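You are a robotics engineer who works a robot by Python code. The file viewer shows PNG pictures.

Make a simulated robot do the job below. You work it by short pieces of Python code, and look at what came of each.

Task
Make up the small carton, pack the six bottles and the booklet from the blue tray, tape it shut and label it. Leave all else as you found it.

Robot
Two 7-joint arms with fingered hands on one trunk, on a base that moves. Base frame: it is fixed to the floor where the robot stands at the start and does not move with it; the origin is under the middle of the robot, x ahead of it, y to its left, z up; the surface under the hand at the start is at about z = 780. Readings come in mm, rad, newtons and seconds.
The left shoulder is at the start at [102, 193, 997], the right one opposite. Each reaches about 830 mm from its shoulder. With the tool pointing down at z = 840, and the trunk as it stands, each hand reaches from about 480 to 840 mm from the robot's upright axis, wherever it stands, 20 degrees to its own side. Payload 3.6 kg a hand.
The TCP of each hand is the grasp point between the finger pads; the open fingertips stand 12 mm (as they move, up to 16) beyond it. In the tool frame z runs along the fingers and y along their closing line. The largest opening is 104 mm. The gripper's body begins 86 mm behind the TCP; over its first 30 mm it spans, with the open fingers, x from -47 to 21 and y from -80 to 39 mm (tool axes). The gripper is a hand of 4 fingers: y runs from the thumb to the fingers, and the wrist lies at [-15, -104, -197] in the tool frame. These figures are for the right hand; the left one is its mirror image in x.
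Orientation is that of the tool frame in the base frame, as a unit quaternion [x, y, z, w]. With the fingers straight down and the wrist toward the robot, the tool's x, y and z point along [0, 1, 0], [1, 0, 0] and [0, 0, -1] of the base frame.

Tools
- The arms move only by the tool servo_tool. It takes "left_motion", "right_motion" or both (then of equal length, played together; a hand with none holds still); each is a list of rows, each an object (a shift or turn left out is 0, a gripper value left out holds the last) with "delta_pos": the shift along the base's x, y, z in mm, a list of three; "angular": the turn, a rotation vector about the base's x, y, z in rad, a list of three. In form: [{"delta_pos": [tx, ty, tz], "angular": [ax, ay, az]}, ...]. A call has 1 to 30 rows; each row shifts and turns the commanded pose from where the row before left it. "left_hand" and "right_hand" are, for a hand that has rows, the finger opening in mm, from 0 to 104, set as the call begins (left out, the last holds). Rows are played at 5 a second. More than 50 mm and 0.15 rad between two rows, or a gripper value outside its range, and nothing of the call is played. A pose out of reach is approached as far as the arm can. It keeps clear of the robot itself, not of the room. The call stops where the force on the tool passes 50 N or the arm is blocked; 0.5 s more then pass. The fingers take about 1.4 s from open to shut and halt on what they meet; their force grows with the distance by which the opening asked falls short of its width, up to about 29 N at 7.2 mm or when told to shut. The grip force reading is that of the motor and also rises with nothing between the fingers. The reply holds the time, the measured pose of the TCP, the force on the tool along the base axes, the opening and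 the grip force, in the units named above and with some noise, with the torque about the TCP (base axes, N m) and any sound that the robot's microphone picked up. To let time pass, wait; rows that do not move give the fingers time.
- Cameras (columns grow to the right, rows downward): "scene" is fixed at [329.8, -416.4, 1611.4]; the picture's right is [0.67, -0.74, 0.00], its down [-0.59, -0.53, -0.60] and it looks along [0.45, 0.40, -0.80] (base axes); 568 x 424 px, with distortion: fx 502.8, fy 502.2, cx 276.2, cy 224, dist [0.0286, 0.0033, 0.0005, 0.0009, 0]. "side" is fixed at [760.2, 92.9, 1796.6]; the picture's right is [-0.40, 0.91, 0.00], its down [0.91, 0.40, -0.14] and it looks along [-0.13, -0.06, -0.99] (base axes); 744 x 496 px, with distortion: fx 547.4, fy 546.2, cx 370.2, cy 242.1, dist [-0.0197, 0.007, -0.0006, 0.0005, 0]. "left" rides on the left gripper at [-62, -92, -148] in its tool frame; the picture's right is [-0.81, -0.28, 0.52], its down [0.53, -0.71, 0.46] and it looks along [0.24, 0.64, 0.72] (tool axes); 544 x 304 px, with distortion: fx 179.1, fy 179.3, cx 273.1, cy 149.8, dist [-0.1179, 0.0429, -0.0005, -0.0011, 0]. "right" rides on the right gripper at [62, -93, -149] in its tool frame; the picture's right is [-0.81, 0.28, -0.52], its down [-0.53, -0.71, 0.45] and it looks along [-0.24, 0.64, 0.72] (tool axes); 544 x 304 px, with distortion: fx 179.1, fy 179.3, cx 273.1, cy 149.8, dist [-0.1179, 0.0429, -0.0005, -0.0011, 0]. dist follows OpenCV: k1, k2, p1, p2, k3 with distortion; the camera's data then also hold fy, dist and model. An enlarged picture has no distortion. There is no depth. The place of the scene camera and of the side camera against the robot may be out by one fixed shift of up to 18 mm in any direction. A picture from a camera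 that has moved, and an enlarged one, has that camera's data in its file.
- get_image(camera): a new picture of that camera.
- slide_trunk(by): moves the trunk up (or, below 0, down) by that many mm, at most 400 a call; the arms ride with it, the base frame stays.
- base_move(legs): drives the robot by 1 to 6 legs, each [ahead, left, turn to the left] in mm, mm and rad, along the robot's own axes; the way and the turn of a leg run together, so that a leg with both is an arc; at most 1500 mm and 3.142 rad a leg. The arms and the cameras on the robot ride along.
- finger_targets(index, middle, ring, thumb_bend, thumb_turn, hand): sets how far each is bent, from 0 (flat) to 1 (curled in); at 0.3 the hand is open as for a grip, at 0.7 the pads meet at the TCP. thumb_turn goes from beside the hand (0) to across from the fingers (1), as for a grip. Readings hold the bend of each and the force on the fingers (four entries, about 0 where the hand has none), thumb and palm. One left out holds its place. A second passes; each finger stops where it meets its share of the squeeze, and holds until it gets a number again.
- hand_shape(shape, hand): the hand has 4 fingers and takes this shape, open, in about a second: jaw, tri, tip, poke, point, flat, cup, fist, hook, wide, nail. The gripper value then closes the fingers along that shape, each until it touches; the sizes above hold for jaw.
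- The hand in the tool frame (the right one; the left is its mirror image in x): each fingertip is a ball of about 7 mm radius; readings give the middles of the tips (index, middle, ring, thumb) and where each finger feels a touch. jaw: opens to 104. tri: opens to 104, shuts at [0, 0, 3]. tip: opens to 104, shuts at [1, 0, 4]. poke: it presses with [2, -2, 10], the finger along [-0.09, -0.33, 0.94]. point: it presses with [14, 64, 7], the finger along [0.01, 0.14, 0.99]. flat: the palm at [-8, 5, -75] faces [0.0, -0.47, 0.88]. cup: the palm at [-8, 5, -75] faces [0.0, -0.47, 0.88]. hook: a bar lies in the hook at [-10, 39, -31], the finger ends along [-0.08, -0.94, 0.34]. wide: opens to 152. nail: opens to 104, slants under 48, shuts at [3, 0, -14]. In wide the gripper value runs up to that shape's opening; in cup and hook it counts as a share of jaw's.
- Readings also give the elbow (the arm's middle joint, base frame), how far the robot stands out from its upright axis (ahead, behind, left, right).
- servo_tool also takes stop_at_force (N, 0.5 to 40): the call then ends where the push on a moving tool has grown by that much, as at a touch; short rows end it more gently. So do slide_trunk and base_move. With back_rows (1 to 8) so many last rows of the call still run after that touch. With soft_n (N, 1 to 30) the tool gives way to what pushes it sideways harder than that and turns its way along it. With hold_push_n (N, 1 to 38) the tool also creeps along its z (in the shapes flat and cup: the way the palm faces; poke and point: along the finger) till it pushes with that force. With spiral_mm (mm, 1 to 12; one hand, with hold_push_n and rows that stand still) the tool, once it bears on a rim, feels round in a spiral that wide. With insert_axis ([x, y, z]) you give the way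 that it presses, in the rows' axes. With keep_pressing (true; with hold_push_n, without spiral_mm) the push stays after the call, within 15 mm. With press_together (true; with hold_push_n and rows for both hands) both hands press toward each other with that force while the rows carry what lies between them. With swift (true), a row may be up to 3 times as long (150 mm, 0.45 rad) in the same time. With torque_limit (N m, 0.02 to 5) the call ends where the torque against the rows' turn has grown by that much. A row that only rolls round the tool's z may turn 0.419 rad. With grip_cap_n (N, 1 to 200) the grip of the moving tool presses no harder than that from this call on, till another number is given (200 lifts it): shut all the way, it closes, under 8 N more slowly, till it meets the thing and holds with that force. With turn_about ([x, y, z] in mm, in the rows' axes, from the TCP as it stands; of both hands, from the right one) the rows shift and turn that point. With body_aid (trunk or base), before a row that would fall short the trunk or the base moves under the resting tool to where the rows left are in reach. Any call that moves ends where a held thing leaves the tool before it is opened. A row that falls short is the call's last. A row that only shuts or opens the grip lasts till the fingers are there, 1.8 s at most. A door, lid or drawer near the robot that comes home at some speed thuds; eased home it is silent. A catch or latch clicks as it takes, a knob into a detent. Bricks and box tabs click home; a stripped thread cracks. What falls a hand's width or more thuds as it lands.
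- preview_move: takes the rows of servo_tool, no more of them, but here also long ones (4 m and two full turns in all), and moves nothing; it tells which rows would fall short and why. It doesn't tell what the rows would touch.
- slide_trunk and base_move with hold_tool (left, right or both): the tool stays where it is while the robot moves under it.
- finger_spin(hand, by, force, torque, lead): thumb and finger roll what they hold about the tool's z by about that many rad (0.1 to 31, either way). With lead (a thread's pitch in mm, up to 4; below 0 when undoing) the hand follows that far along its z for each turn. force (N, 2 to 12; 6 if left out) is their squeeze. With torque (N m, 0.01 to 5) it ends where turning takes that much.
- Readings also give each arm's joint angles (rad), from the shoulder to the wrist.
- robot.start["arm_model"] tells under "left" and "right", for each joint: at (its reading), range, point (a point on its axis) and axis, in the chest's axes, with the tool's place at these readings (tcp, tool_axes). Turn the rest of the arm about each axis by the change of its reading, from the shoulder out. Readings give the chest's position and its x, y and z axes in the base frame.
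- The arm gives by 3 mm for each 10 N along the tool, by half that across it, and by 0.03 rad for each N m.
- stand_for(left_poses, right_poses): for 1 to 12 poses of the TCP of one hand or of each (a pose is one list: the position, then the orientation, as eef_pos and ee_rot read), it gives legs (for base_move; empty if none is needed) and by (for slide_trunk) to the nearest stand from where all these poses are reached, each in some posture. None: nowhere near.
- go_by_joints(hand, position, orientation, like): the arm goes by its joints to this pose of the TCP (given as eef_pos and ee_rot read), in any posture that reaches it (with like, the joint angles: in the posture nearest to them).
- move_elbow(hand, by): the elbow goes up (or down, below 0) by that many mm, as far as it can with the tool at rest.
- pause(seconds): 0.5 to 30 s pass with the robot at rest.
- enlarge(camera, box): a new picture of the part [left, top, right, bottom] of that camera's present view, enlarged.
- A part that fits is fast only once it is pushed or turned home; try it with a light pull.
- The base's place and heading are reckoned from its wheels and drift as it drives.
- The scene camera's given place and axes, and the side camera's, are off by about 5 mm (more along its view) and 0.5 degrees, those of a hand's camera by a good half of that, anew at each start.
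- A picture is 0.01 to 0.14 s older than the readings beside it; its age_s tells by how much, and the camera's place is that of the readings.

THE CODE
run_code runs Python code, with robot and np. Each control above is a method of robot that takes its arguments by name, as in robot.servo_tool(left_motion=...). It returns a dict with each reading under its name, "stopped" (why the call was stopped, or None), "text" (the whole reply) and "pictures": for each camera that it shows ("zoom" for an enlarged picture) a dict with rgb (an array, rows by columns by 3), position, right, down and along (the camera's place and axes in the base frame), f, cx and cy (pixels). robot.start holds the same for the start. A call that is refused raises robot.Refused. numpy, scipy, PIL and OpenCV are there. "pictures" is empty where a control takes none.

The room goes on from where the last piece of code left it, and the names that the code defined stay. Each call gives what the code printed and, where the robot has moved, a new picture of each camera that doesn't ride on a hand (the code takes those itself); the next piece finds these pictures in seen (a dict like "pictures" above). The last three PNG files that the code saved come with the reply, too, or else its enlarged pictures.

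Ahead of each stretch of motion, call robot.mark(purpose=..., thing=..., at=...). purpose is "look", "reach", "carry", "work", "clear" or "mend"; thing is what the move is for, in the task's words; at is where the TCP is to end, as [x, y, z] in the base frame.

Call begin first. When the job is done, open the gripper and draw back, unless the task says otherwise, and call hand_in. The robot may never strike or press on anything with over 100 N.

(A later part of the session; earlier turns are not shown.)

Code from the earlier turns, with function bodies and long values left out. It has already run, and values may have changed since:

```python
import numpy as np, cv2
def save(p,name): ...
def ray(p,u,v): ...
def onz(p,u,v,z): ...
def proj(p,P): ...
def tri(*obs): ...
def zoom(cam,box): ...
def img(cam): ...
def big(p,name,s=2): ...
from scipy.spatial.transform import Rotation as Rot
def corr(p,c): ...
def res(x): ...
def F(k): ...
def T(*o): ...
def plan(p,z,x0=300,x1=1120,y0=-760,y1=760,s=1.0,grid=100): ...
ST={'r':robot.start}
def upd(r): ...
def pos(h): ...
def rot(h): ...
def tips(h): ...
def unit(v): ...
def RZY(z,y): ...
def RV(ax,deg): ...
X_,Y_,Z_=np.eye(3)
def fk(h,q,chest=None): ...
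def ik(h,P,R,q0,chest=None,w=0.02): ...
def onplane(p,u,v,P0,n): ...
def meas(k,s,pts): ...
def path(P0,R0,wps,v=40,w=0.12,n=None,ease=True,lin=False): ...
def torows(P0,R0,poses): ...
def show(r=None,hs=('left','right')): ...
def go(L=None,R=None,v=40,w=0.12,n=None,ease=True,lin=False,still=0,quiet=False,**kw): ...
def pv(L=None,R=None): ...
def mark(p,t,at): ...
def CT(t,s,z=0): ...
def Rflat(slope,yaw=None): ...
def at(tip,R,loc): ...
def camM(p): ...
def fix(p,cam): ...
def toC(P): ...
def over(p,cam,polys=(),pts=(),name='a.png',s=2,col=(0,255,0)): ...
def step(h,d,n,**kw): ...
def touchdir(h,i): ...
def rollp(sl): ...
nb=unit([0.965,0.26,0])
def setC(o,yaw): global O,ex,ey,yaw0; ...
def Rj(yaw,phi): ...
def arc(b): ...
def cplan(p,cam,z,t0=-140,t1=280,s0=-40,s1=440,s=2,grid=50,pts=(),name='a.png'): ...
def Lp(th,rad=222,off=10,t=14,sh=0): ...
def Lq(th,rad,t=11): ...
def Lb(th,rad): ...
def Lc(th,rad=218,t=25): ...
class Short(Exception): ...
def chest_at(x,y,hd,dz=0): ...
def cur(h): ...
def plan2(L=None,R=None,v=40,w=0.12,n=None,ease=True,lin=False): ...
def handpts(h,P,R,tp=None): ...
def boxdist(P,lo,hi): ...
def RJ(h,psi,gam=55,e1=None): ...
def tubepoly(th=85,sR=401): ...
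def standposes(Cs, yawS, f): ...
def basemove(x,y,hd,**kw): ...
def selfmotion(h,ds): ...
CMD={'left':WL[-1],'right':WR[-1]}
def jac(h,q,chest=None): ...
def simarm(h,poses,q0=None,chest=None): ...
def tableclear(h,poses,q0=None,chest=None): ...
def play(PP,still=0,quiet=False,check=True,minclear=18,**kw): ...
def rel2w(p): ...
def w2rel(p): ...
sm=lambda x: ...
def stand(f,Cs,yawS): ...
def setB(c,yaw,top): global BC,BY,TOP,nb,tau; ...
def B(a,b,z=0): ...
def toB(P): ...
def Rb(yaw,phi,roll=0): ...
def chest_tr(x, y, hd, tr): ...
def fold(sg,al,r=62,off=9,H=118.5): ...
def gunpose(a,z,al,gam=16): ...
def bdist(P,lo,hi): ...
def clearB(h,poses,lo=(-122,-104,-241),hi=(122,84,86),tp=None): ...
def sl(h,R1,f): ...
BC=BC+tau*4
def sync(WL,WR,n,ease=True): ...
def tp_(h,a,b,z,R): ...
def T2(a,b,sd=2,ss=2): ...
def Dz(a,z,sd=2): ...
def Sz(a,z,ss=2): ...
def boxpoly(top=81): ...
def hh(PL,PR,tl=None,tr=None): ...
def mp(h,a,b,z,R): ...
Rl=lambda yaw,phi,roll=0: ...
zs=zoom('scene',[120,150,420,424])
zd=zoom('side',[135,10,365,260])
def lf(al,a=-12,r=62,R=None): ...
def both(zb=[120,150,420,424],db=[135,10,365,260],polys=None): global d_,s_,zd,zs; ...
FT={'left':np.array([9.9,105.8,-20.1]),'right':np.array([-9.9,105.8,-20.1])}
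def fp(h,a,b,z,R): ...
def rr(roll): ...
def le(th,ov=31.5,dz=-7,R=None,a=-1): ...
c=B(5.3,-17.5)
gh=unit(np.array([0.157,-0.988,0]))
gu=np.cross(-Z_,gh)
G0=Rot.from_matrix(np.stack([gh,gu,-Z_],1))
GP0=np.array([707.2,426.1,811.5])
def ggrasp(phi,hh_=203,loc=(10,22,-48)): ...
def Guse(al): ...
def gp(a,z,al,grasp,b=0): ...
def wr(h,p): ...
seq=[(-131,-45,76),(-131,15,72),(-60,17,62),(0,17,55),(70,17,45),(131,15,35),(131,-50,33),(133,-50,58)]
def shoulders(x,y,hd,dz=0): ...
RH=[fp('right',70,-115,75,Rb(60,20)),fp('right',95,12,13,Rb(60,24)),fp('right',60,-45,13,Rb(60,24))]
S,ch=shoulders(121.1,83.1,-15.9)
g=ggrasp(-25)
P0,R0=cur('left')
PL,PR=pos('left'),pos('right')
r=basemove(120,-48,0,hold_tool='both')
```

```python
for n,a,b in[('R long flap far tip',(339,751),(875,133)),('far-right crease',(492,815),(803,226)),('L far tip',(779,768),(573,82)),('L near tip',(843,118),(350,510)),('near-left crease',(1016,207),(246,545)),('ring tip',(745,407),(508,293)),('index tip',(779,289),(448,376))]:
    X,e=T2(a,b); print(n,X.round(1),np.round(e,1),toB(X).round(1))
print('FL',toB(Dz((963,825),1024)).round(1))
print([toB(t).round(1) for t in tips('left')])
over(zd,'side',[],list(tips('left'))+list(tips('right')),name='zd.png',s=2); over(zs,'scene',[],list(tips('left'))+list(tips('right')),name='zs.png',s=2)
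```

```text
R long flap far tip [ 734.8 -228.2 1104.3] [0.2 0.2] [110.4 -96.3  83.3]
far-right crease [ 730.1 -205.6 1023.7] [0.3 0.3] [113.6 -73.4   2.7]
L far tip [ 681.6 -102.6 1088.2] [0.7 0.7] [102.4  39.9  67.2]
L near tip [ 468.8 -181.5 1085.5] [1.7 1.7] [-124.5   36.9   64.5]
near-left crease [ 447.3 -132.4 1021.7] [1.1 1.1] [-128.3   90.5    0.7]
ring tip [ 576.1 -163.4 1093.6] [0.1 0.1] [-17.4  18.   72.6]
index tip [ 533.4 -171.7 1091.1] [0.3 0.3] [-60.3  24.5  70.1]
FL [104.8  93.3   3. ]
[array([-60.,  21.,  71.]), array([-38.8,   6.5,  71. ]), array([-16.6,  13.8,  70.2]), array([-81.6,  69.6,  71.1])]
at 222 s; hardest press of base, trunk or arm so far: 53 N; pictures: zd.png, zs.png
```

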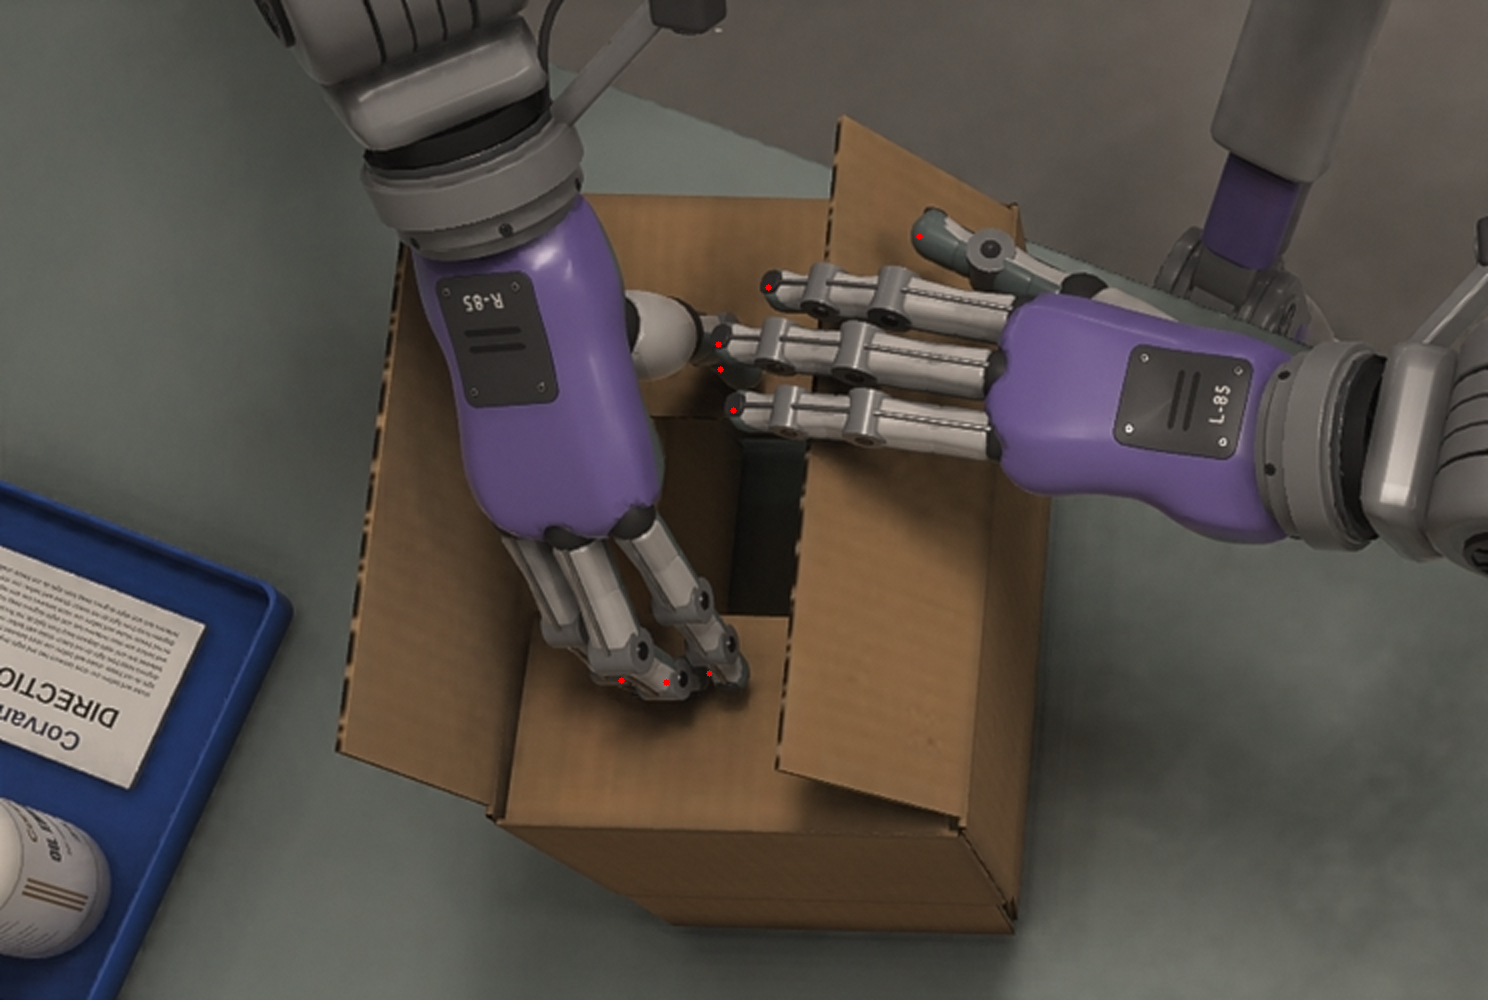

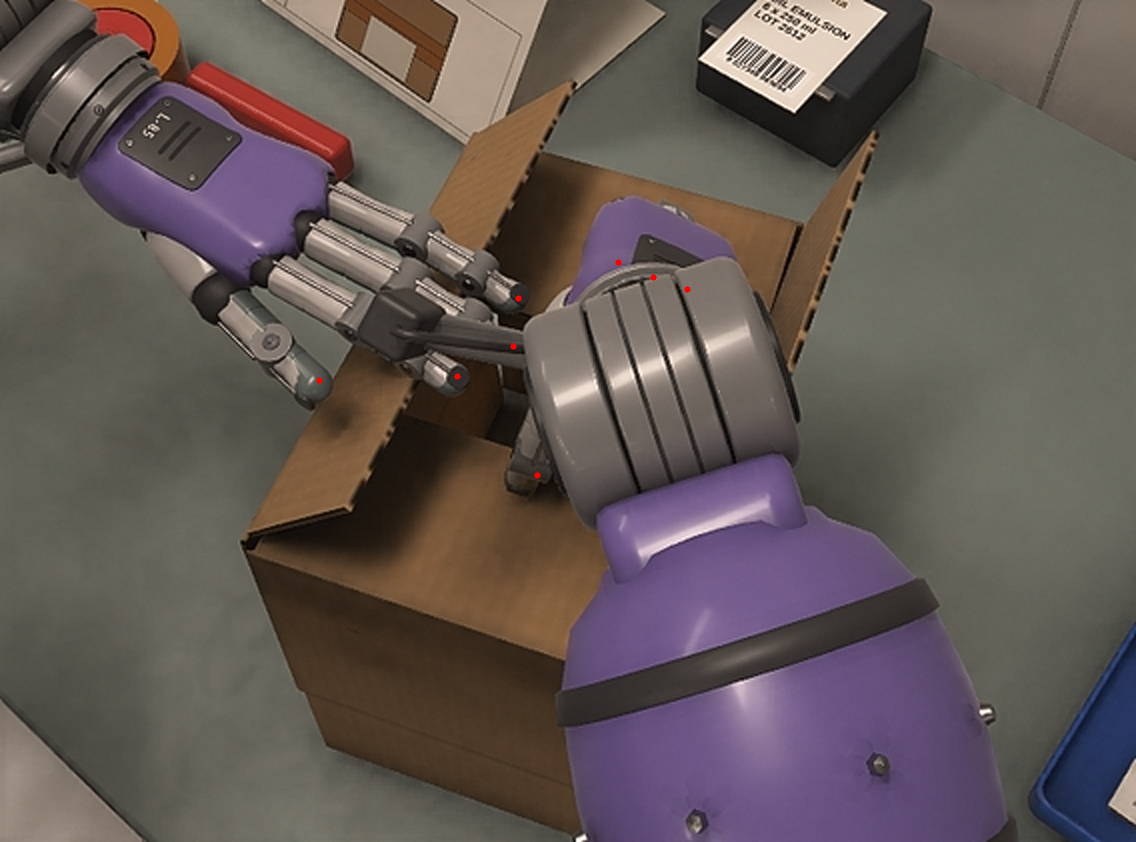

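```python
OFFS=5*nb.copy()
fix0=fix
def fix(p,cam):
    q=dict(fix0(p,cam))
    if cam in('scene','side'): q['position']=np.array(q['position'],float)-OFFS
    return q
c=B(-7.3,3.5); setB(c[:2],20.3,1021)
P0,R0=cur('right'); print(toB(P0))
W=[(P0+B(0,-4,14)-BC,R0),(P0+B(3,-18,62)-BC,Rb(6,3,15)),(B(14,-48,112),Rb(28,13,12))]
p=path(P0,R0,W,18,0.09)
print(len(p),hh([cur('left')]*len(p),p,tl=np.array(ST['r']['left_fingertips'])),clearB('right',p,lo=(-116,-108,60),hi=(116,-98,84)))
mark('reach','carton right long bottom flap',fp('right',92,-76,92,Rb(62,28,8))[0])
r=play({'right':p}); show(r,('left',))
r=upd(robot.hand_shape(shape='flat',hand='right')); show(r)
print(r['right_fingertips'])
for h in('left','right'): print(h,[toB(t).round(1) for t in tips(h)])
both()
```

```text
[  7.  -13.2   7.5]
10 [11, 19, 29, 26, 30, 37, 44, 52, 58, 61] [13, 17, 25, 30, 36, 38, 35, 29, 23, 20]
t 224.5 stopped: None
r pos [ 619.7 -212.9 1131.8] F [ 0.8 -0.4  0.8] T [-0.02, -0.02, 0.01] gap 100.9 grip 0.1 ff [0.0, 0.0, 0.0, 0.0, 0.0, 0.0]
   left_touch [[-12.1, 82.7, -30.7], None, None, None]
t 224.5 stopped: None
l pos [ 532.1 -103.4 1025. ] F [0.2 1.1 4.7] T [-0.33, 0.0, 0.0] gap 0.0 grip 0.1 ff [4.4, 0.1, 0.0, 0.0, 0.0, 0.0]
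   left_touch [[-12.1, 82.7, -30.7], None, None, None]
t 225.4 stopped: None
l pos [ 532.1 -103.6 1024.5] F [-0.6  1.6  3.2] T [-0.23, -0.01, -0.01] gap 96.1 grip 0.1 ff [3.9, 0.0, 0.0, 0.0, 0.1, 0.0]
r pos [ 619.8 -212.9 1131.9] F [ 0.4  0.1 -0.3] T [-0.01, 0.02, -0.03] gap 0.2 grip 0.1 ff [0.0, 0.0, 0.0, 0.1, 0.1, 0.1]
   left_touch [[-11.9, 82.4, -32.0], None, None, None]
[[10.5, 89.8, -17.4], [-10.4, 102.8, -16.4], [-31.6, 96.1, -22.5], [47.4, 51.9, -45.1]]
left [array([-52.6,  17.2,  71.9]), array([-31.5,   2.6,  72.7]), array([-9.2,  9.7, 71.8]), array([-73.6,  66.1,  72.2])]
right [array([ 82.7,  -7.2, 157.4]), array([103.9, -19.8, 156.9]), array([106.8, -42.7, 156.7]), array([ 27.2,   1.3, 177.8])]
at 225 s; hardest press of base, trunk or arm so far: 53 N; pictures: scene, side, zs.png, zd.png
```

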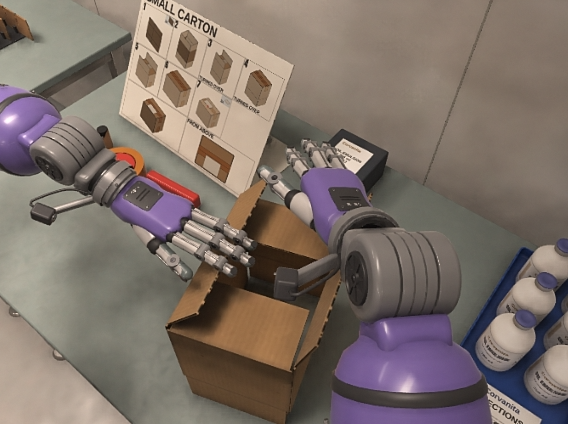

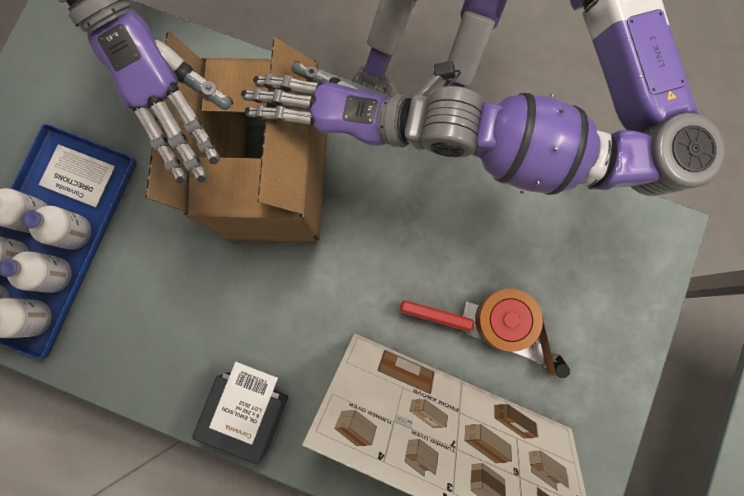

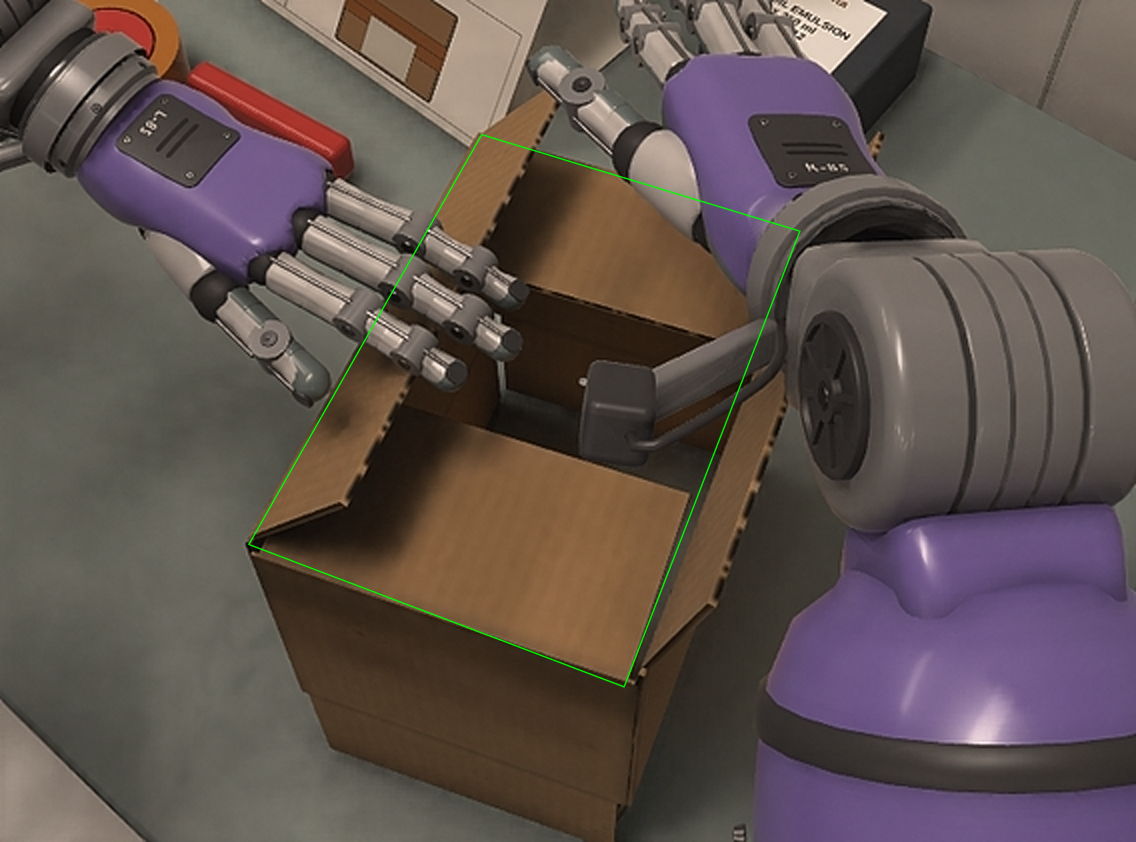

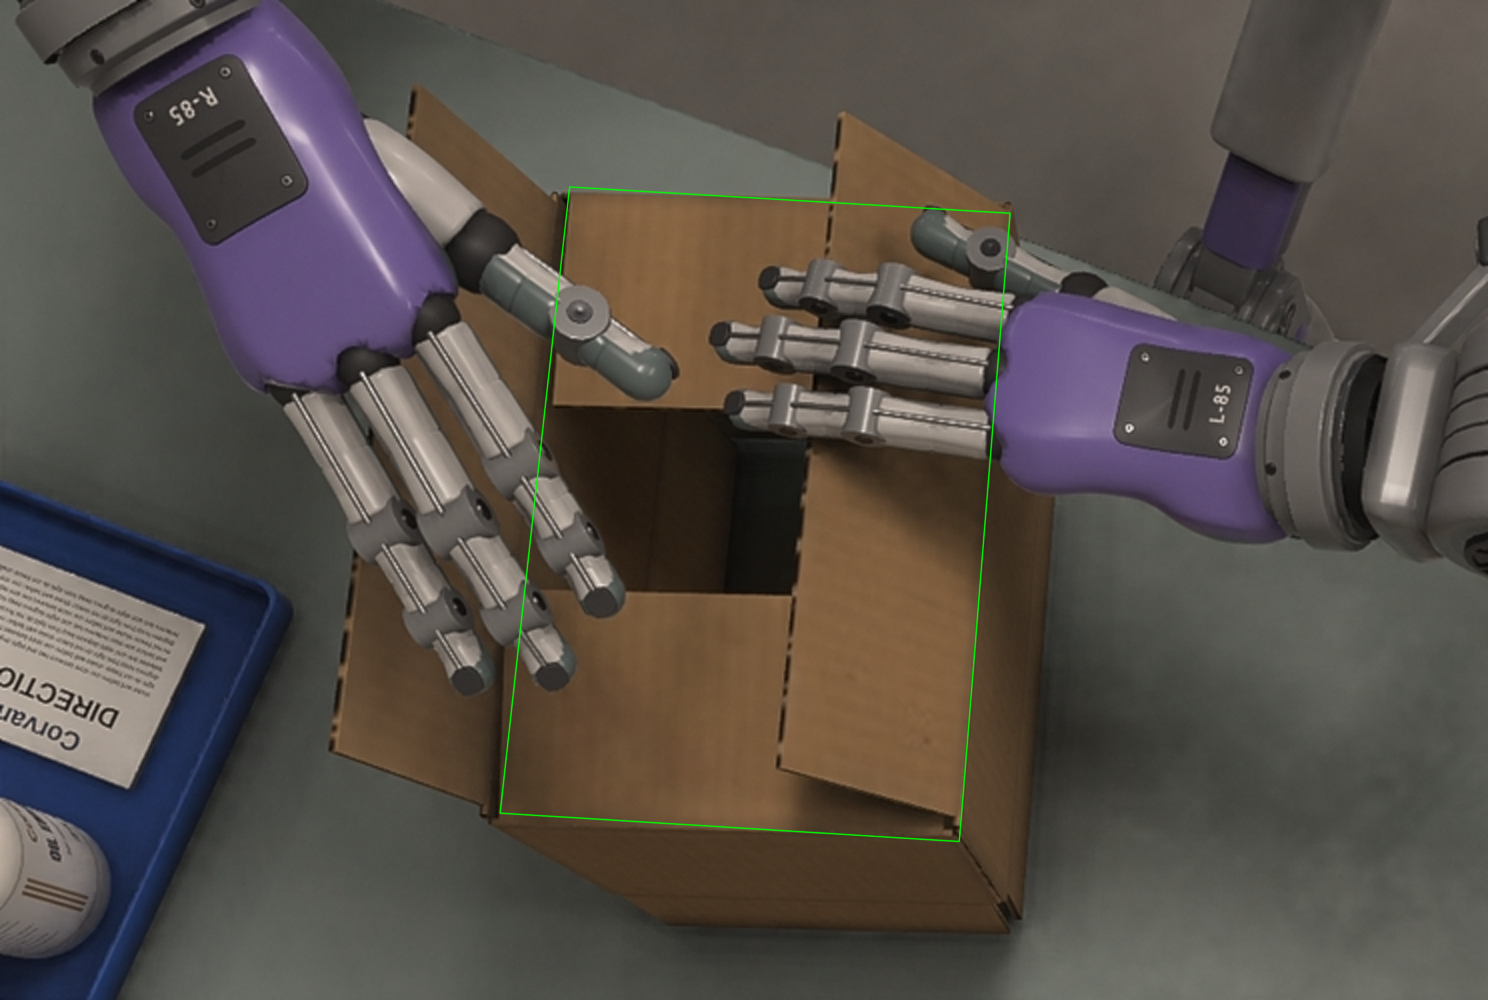

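```python
FT['right']=np.array([-10.4,104,-18.]); FD=np.array([0,0.883,0.469]); FN=np.array([0,-0.469,0.883])
CPR=FT['right']-36*FD+7.5*FN
def re_(th,c=13,roll=8,a=75,yaw=62,hb=-84.5,db=0):
    t=np.radians(th); return at(B(a,hb+81*np.sin(t)+db,3+81*np.cos(t)-c),Rb(yaw,28,roll),CPR)
p=path(*cur('right'),[re_(-17,-32,9,78,52,db=8),re_(-17,-10,db=-2)],30,0.12)
p2=[re_(-17,-3,db=-2),re_(-17,3,db=-1.5),re_(-17,8),re_(-15,12),re_(-11,13),re_(-5,13),re_(2,13,7),re_(8,13,6)]
print([toB(P+R.apply([47,52,-45])).round() for P,R in p])
m,o=tableclear('right',p+p2); print(m,o[-1][0].round(2),[round(e,1) for _,_,e in o])
r=play({'right':p},quiet=True)
mark('work','carton right long bottom flap: fold in',re_(90)[0])
r=play({'right':p2},still=2); show(r,('left',))
for h in('left','right'): print(h,[toB(t).round(1) for t in tips(h)])
both()
```

```text
[array([ 28., -11., 171.]), array([ 27., -32., 159.]), array([ 26., -52., 147.]), array([ 22., -70., 134.]), array([ 18., -86., 120.]), array([ 15., -99., 105.]), array([  14., -104.,   98.])]
212.79598312600888 [ 1.5  0.9 -0.6  1.3  2.2 -1.4 -1.1] [np.float64(0.0), np.float64(0.0), np.float64(0.0), np.float64(0.0), np.float64(0.0), np.float64(0.0), np.float64(0.0), np.float64(0.0), np.float64(0.0), np.float64(0.0), np.float64(0.0), np.float64(0.1), np.float64(0.2), np.float64(0.2), np.float64(0.1)]
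t 230.1 stopped: None
r pos [ 666.7 -257.1 1038.8] F [ 0.9 -1.9 17.2] T [0.5, 0.62, 0.02] gap 0.2 grip 0.1 ff [0.1, 0.0, 0.0, 0.0, 17.4, 0.0]
   left_mean force [-0.32, 1.13, 3.79]
   left_touch [[-12.1, 70.9, -40.6], None, None, None]
   right_mean force [1.31, -2.31, 15.61]
   right_touch [None, None, None, [38.3, 51.1, -49.0]]
   right off by [-0.7 -1.   8.3] 1.5 deg
t 230.1 stopped: None
l pos [ 531.2 -102.8 1026.1] F [-0.3  1.2  4.5] T [-0.2, -0.03, 0.02] gap 0.0 grip 0.0 ff [3.5, 0.1, 0.1, 0.1, 0.0, 0.0]
   left_mean force [-0.32, 1.13, 3.79]
   left_touch [[-12.1, 70.9, -40.6], None, None, None]
   right_mean force [1.31, -2.31, 15.61]
   right_touch [None, None, None, [38.3, 51.1, -49.0]]
left [array([-53.6,  16.8,  73.1]), array([-32.2,   3.4,  73.9]), array([-8.7,  9.4, 72.9]), array([-74.3,  66.9,  73.6])]
right [array([ 66.6, -43.8,  93.8]), array([ 92.4, -44.7,  93.1]), array([106.7, -64.1,  92.5]), array([ 20.5, -70.3,  93.7])]
at 230 s; hardest press of base, trunk or arm so far: 53 N; pictures: scene, side, zs.png, zd.png
```

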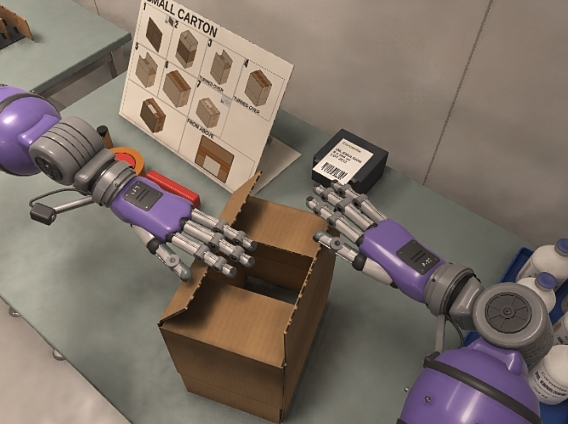

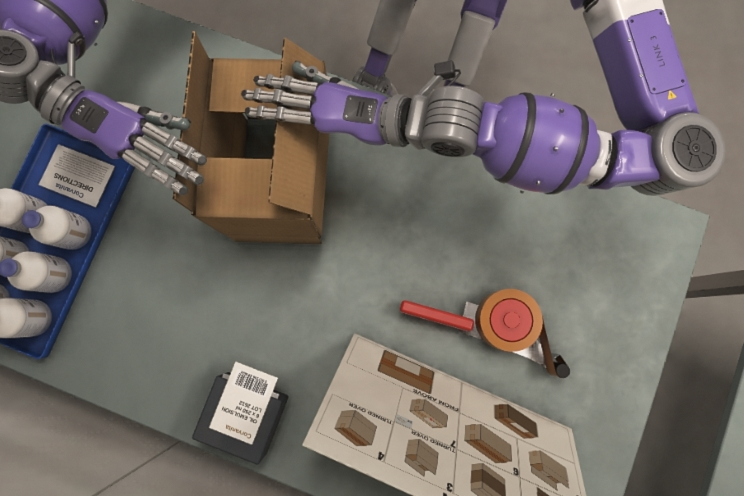

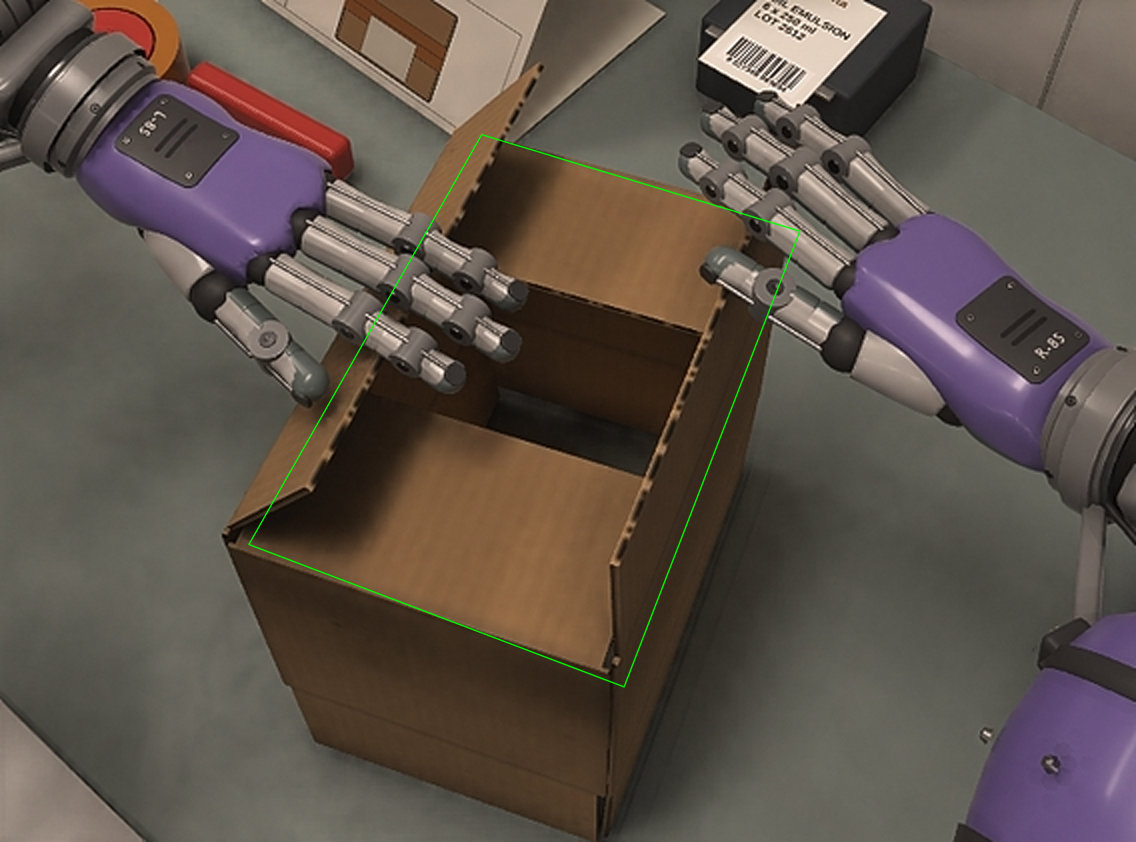

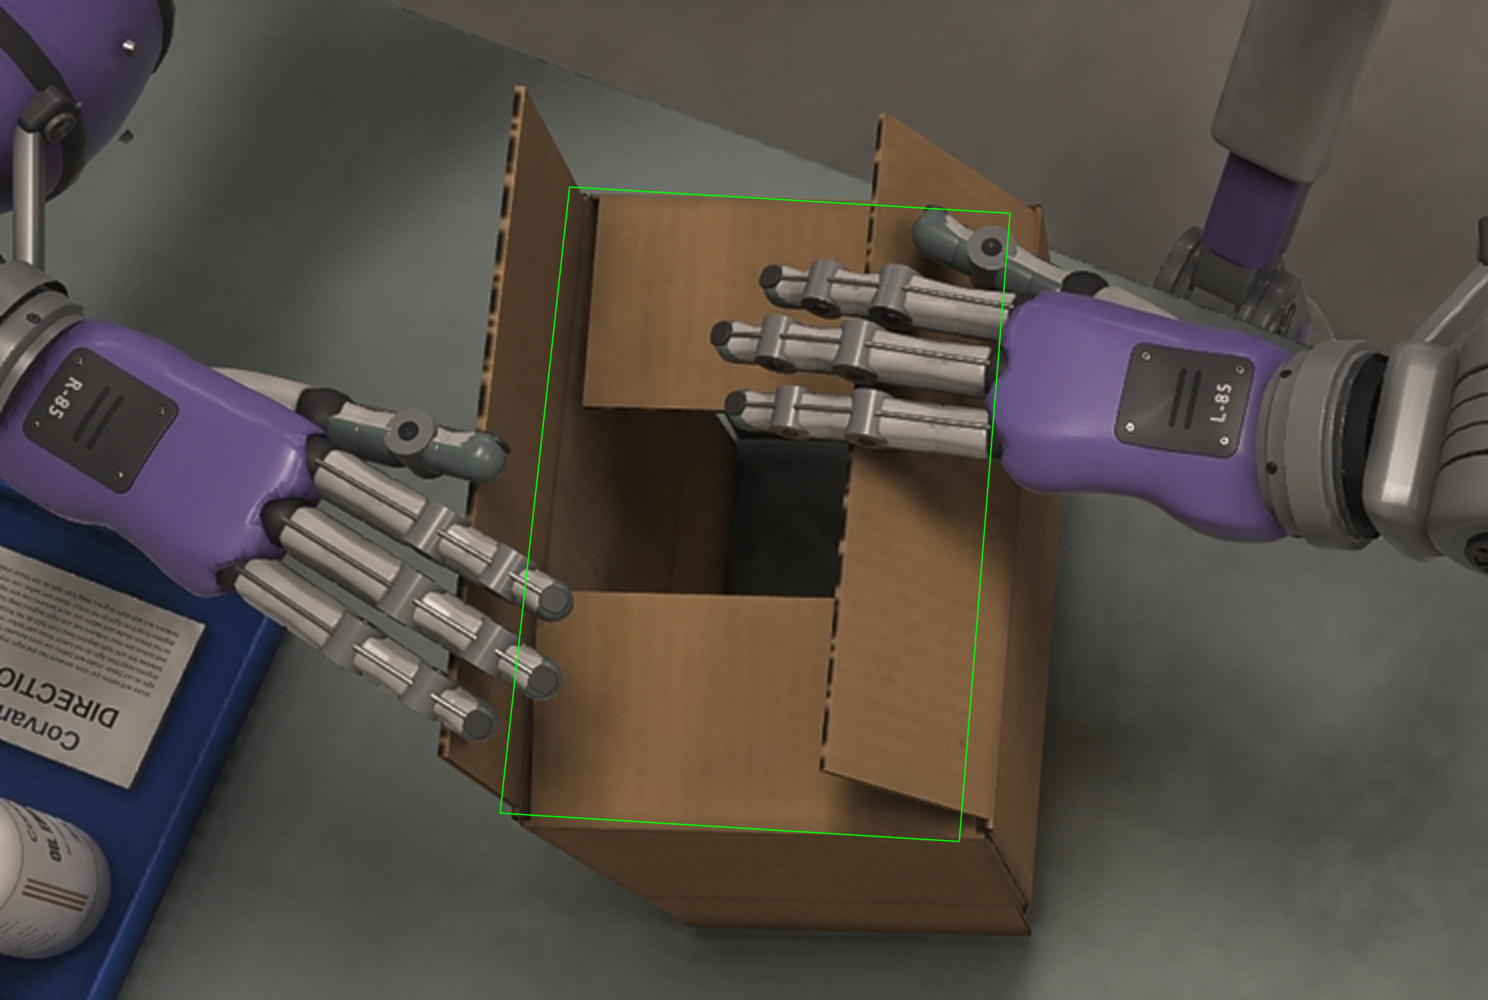

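```python
for n,a,b in[('R near tip',(520,89),(616,563)),('near-right crease',(586,194),(614,668)),('L far tip',(824,769),(541,66)),('L near tip',(882,116),(311,489)),('near-left crease',(1039,208),(227,533)),('near short tip R',(584,404),(650,480))]:
    X,e=T2(a,b); print(n,X.round(1),np.round(e,1),toB(X).round(1))
for n,a,z in[('FL',(990,826),1024),('FR',(517,817),1024),('R far tip',(443,755),1105),('botFL',(1030,932),780),('botFR',(692,927),780)]: print(n,toB(Dz(a,z)).round(1))
print('botNR',toB(Sz((603,838),780)).round(1),'botNL',toB(Sz((315,741),780)).round(1))
print(toB(cur('left')[0]+cur('left')[1].apply(FT['left'])),'left' in CMD)
```

```text
R near tip [ 512.8 -280.1 1106.5] [1. 1.] [-109.7  -72.9   85.5]
near-right crease [ 509.4 -284.1 1023.5] [0.9 0.9] [-114.4  -75.4    2.5]
L far tip [ 678.1  -92.6 1092.4] [0.6 0.6] [110.3  45.6  71.4]
L near tip [ 466.  -172.  1090.6] [1. 1.] [-116.1   44.7   69.6]
near-left crease [ 446.9 -128.4 1024.1] [1. 1.] [-118.9   92.3    3.1]
near short tip R [ 581.4 -245.  1027.5] [2. 2.] [-33.2 -63.8   6.5]
FL [112.9  93.    3. ]
FR [120.2 -74.6   3. ]
R far tip [115.7 -72.6  84. ]
botFL [ 117.4   86.1 -241. ]
botFR [ 124.9  -71.1 -241. ]
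botNR [-110.3  -73.  -241. ] botNL [-119.6   88.2 -241. ]
[-32.2   3.7  71.6] False
at 230 s; hardest press of base, trunk or arm so far: 53 N; pictures: none, as the robot has not moved
```

```python
c=B(0,8.8); setB(c[:2],20.3,1021)
PL,RL=cur('left'); E0=B(-33,83.8-81*np.sin(np.radians(35.7)),3+81*np.cos(np.radians(35.7))); CPL=RL.inv().apply(E0-PL); print(CPL)
def le(th,c=0,roll=0):
    t=np.radians(th); return at(B(-33,83.8-81*np.sin(t),3+81*np.cos(t)-c),RV(tau,roll)*RL,CPL)
def rg(th,c,roll): return re_(th,c,roll,hb=-83.8)
thR=[4,9,16,24,32,39,45,49]; cR=[12.5,11.5,10.5,9.5,8.5,7.5,7,6.5]; rR=[6,6,6,7,7,8,8,8]
thL=[35.7,35.7,35.7,35.7,36,38,42,46]; cL=[0,0,0,0,1,2,3,3]; rL=[0,-1,-3,-5,-7,-9,-10,-10]
r=play({'left':[le(*a) for a in zip(thL,cL,rL)],'right':[rg(*a) for a in zip(thR,cR,rR)]},still=2)
for h in('left','right'): print(h,[toB(t).round(1) for t in tips(h)])
both()
```

```text
[  4.1  67.2 -35.5]
t 232.6 stopped: None
l pos [ 539.6 -123.7 1010.4] F [ 1.4 -3.5 10. ] T [0.0, -0.03, -0.05] gap 96.1 grip 0.0 ff [4.9, 1.8, 3.1, 0.0, 0.0, 0.1]
r pos [ 644.8 -198.5 1014. ] F [0.6 2.5 7.4] T [-0.05, 0.32, -0.1] gap 0.2 grip 0.1 ff [0.0, 0.0, 0.1, 0.2, 8.1, 0.0]
   left_mean force [1.35, -3.8, 10.65]
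   left_touch [[-11.5, 72.2, -43.9], [10.1, 69.6, -46.6], [30.4, 65.1, -48.1], None]
   right_mean force [1.23, 4.24, 9.0]
   right_touch [None, None, None, [42.8, 46.8, -41.5]]
   left off by [0.5 0.4 3.1] 0.5 deg
   right off by [-1.3 -0.1  5.1] 0.8 deg
left [array([-52.6,  -1.5,  70.9]), array([-32.8, -16.6,  72.1]), array([-10.3,  -8.8,  68.8]), array([-75.8,  47.5,  60.2])]
right [array([67.5,  9. , 69.5]), array([93.3,  7.8, 68.6]), array([107.6, -10.8,  65.5]), array([ 17.1, -16. ,  62.3])]
at 233 s; hardest press of base, trunk or arm so far: 53 N; pictures: scene, side, zs.png, zd.png
```

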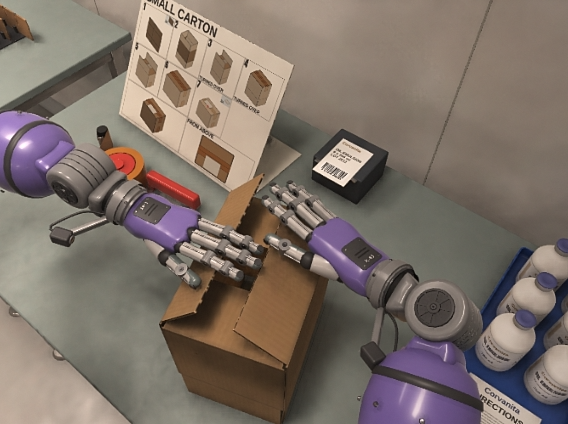

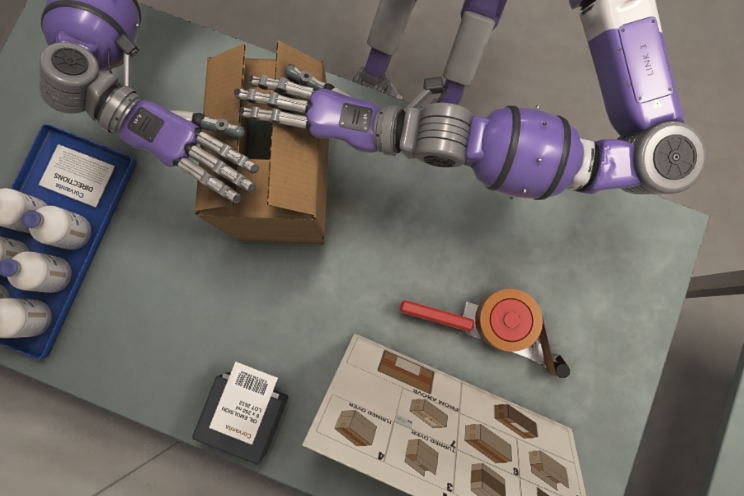

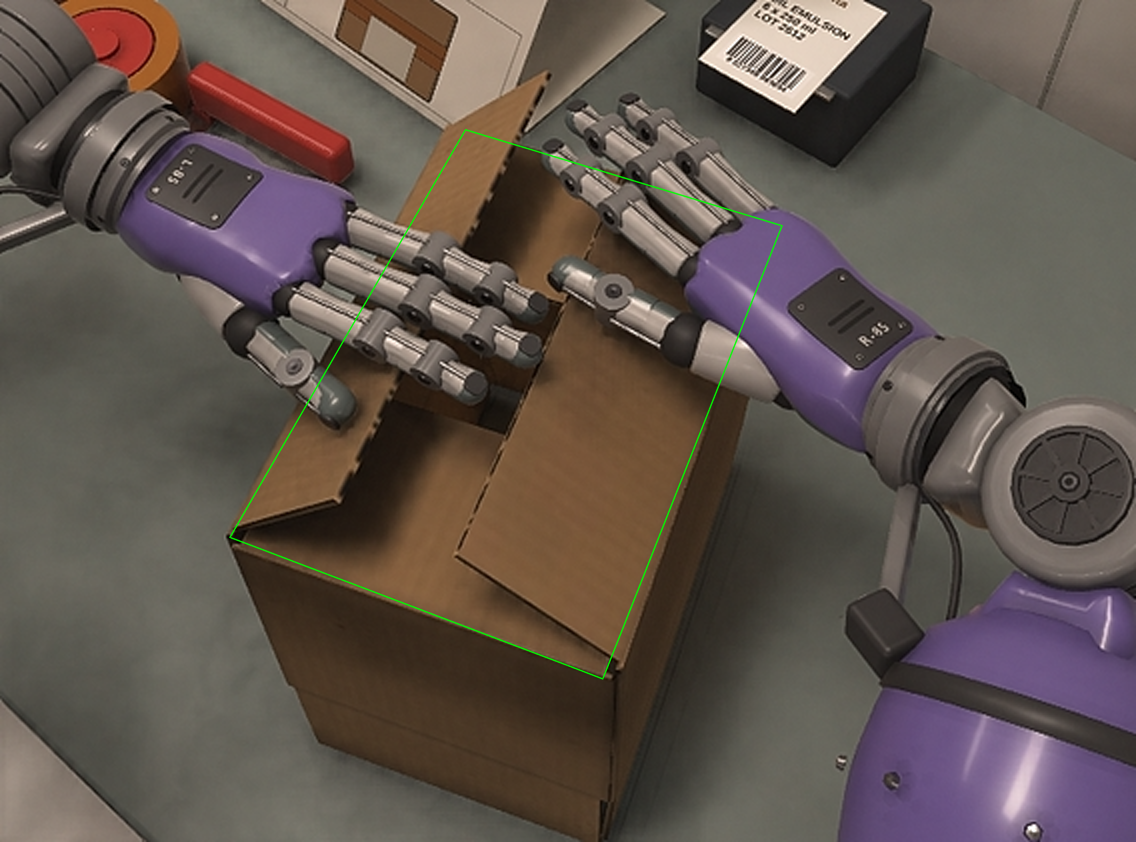

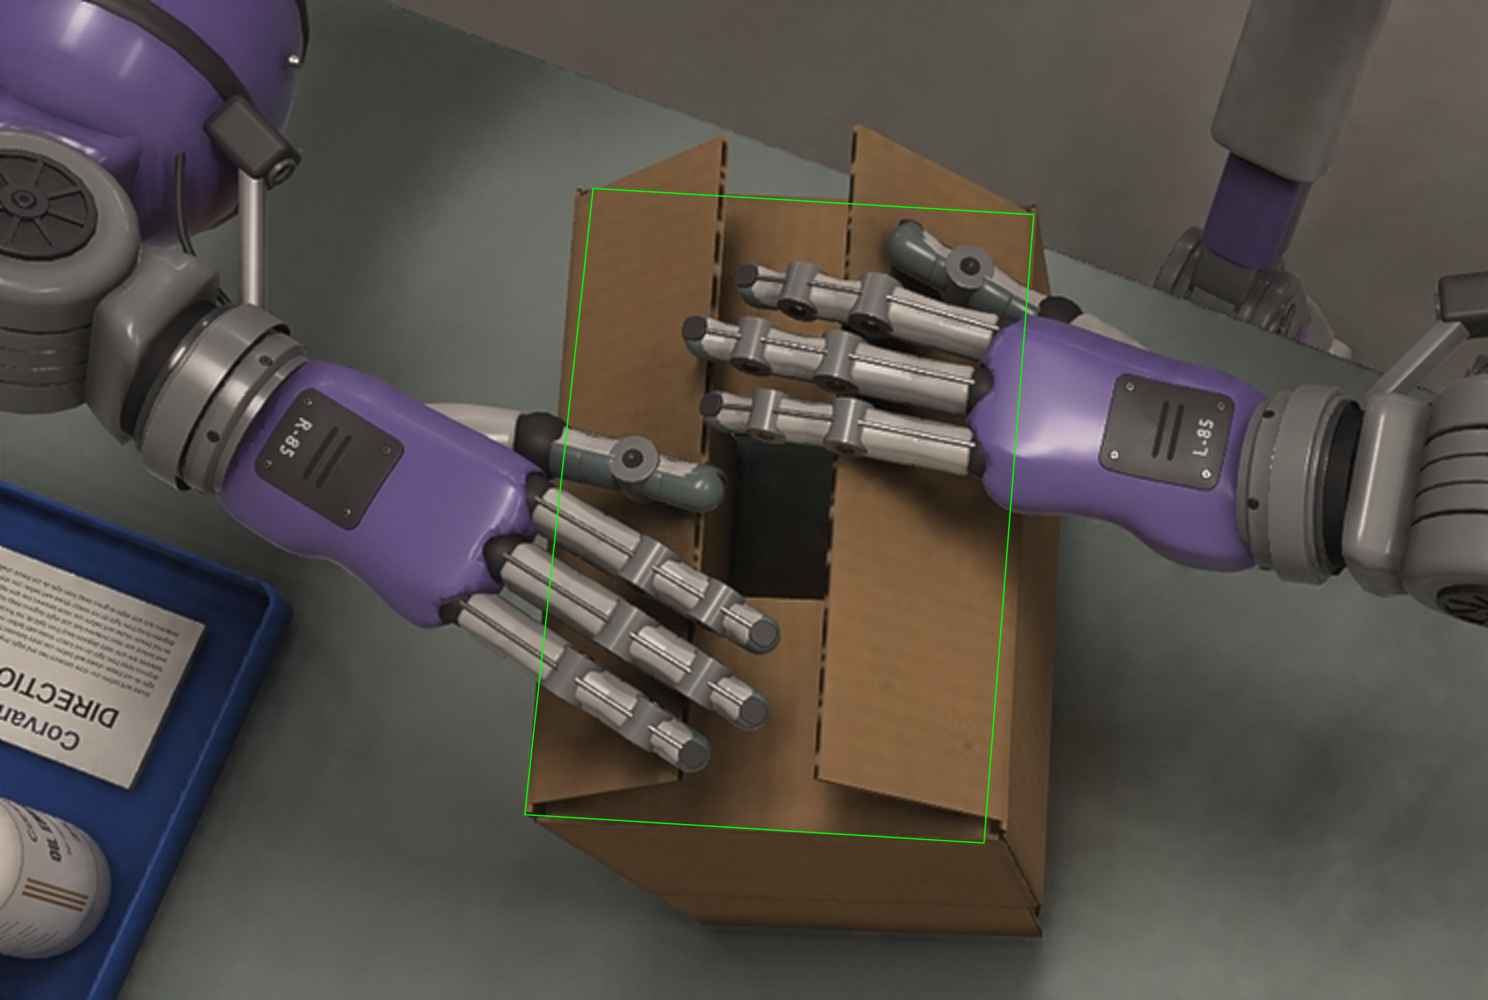

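```python
thR=[52,56,61,67,73,79,84,88,90]; cR=[5,4.5,4,4,4,4,4,5,6]; rR=[8,8,7,6,5,3,1.5,0,0]
thL=[51,56,61,67,73,79,84,88,90]; cL=[1.5,0.5,0,-0.5,-1,-1,-1,-1.5,-2]; rL=[-10,-9,-8,-6,-4,-3,-1.5,0,0]
r=play({'left':[le(*a) for a in zip(thL,cL,rL)],'right':[rg(*a) for a in zip(thR,cR,rR)]},still=2)
for h in('left','right'): print(h,[toB(t).round(1) for t in tips(h)])
both()
```

```text
t 235.3 stopped: None
l pos [ 544.6 -133.5  967.8] F [ 3.9  1.9 16.2] T [0.0, 0.61, -0.24] gap 0.0 grip 0.0 ff [1.8, 0.0, 0.0, 0.0, 14.5, 0.1]
r pos [ 641.4 -189.9  968.3] F [-1.3 -2.  14.7] T [-0.11, 0.31, 0.13] gap 0.2 grip 0.1 ff [0.7, 0.6, 0.2, 0.0, 13.2, 0.0]
   left_mean force [2.5, 3.51, 16.19]
   left_touch [[-12.3, 92.0, -18.1], None, None, [-22.0, 2.4, -68.1]]
   right_mean force [0.85, -2.8, 13.68]
   right_touch [[12.0, 93.4, -19.4], [-10.9, 104.4, -15.4], None, [22.0, -0.7, -69.0]]
   left off by [1.7 0.9 5.5] 0.9 deg
   right off by [-0.6 -2.3  7.5] 0.4 deg
left [array([-50.2, -23.9,  13.4]), array([-29.7, -38.8,  15.8]), array([ -5.8, -32.9,  16.1]), array([-70.9,  23.9,  15.9])]
right [array([66.5, 28.4, 14.8]), array([92.6, 27.2, 15.1]), array([107.5,   9. ,  14.3]), array([24.9,  0.3, 16.7])]
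at 235 s; hardest press of base, trunk or arm so far: 53 N; pictures: scene, side, zs.png, zd.png
```

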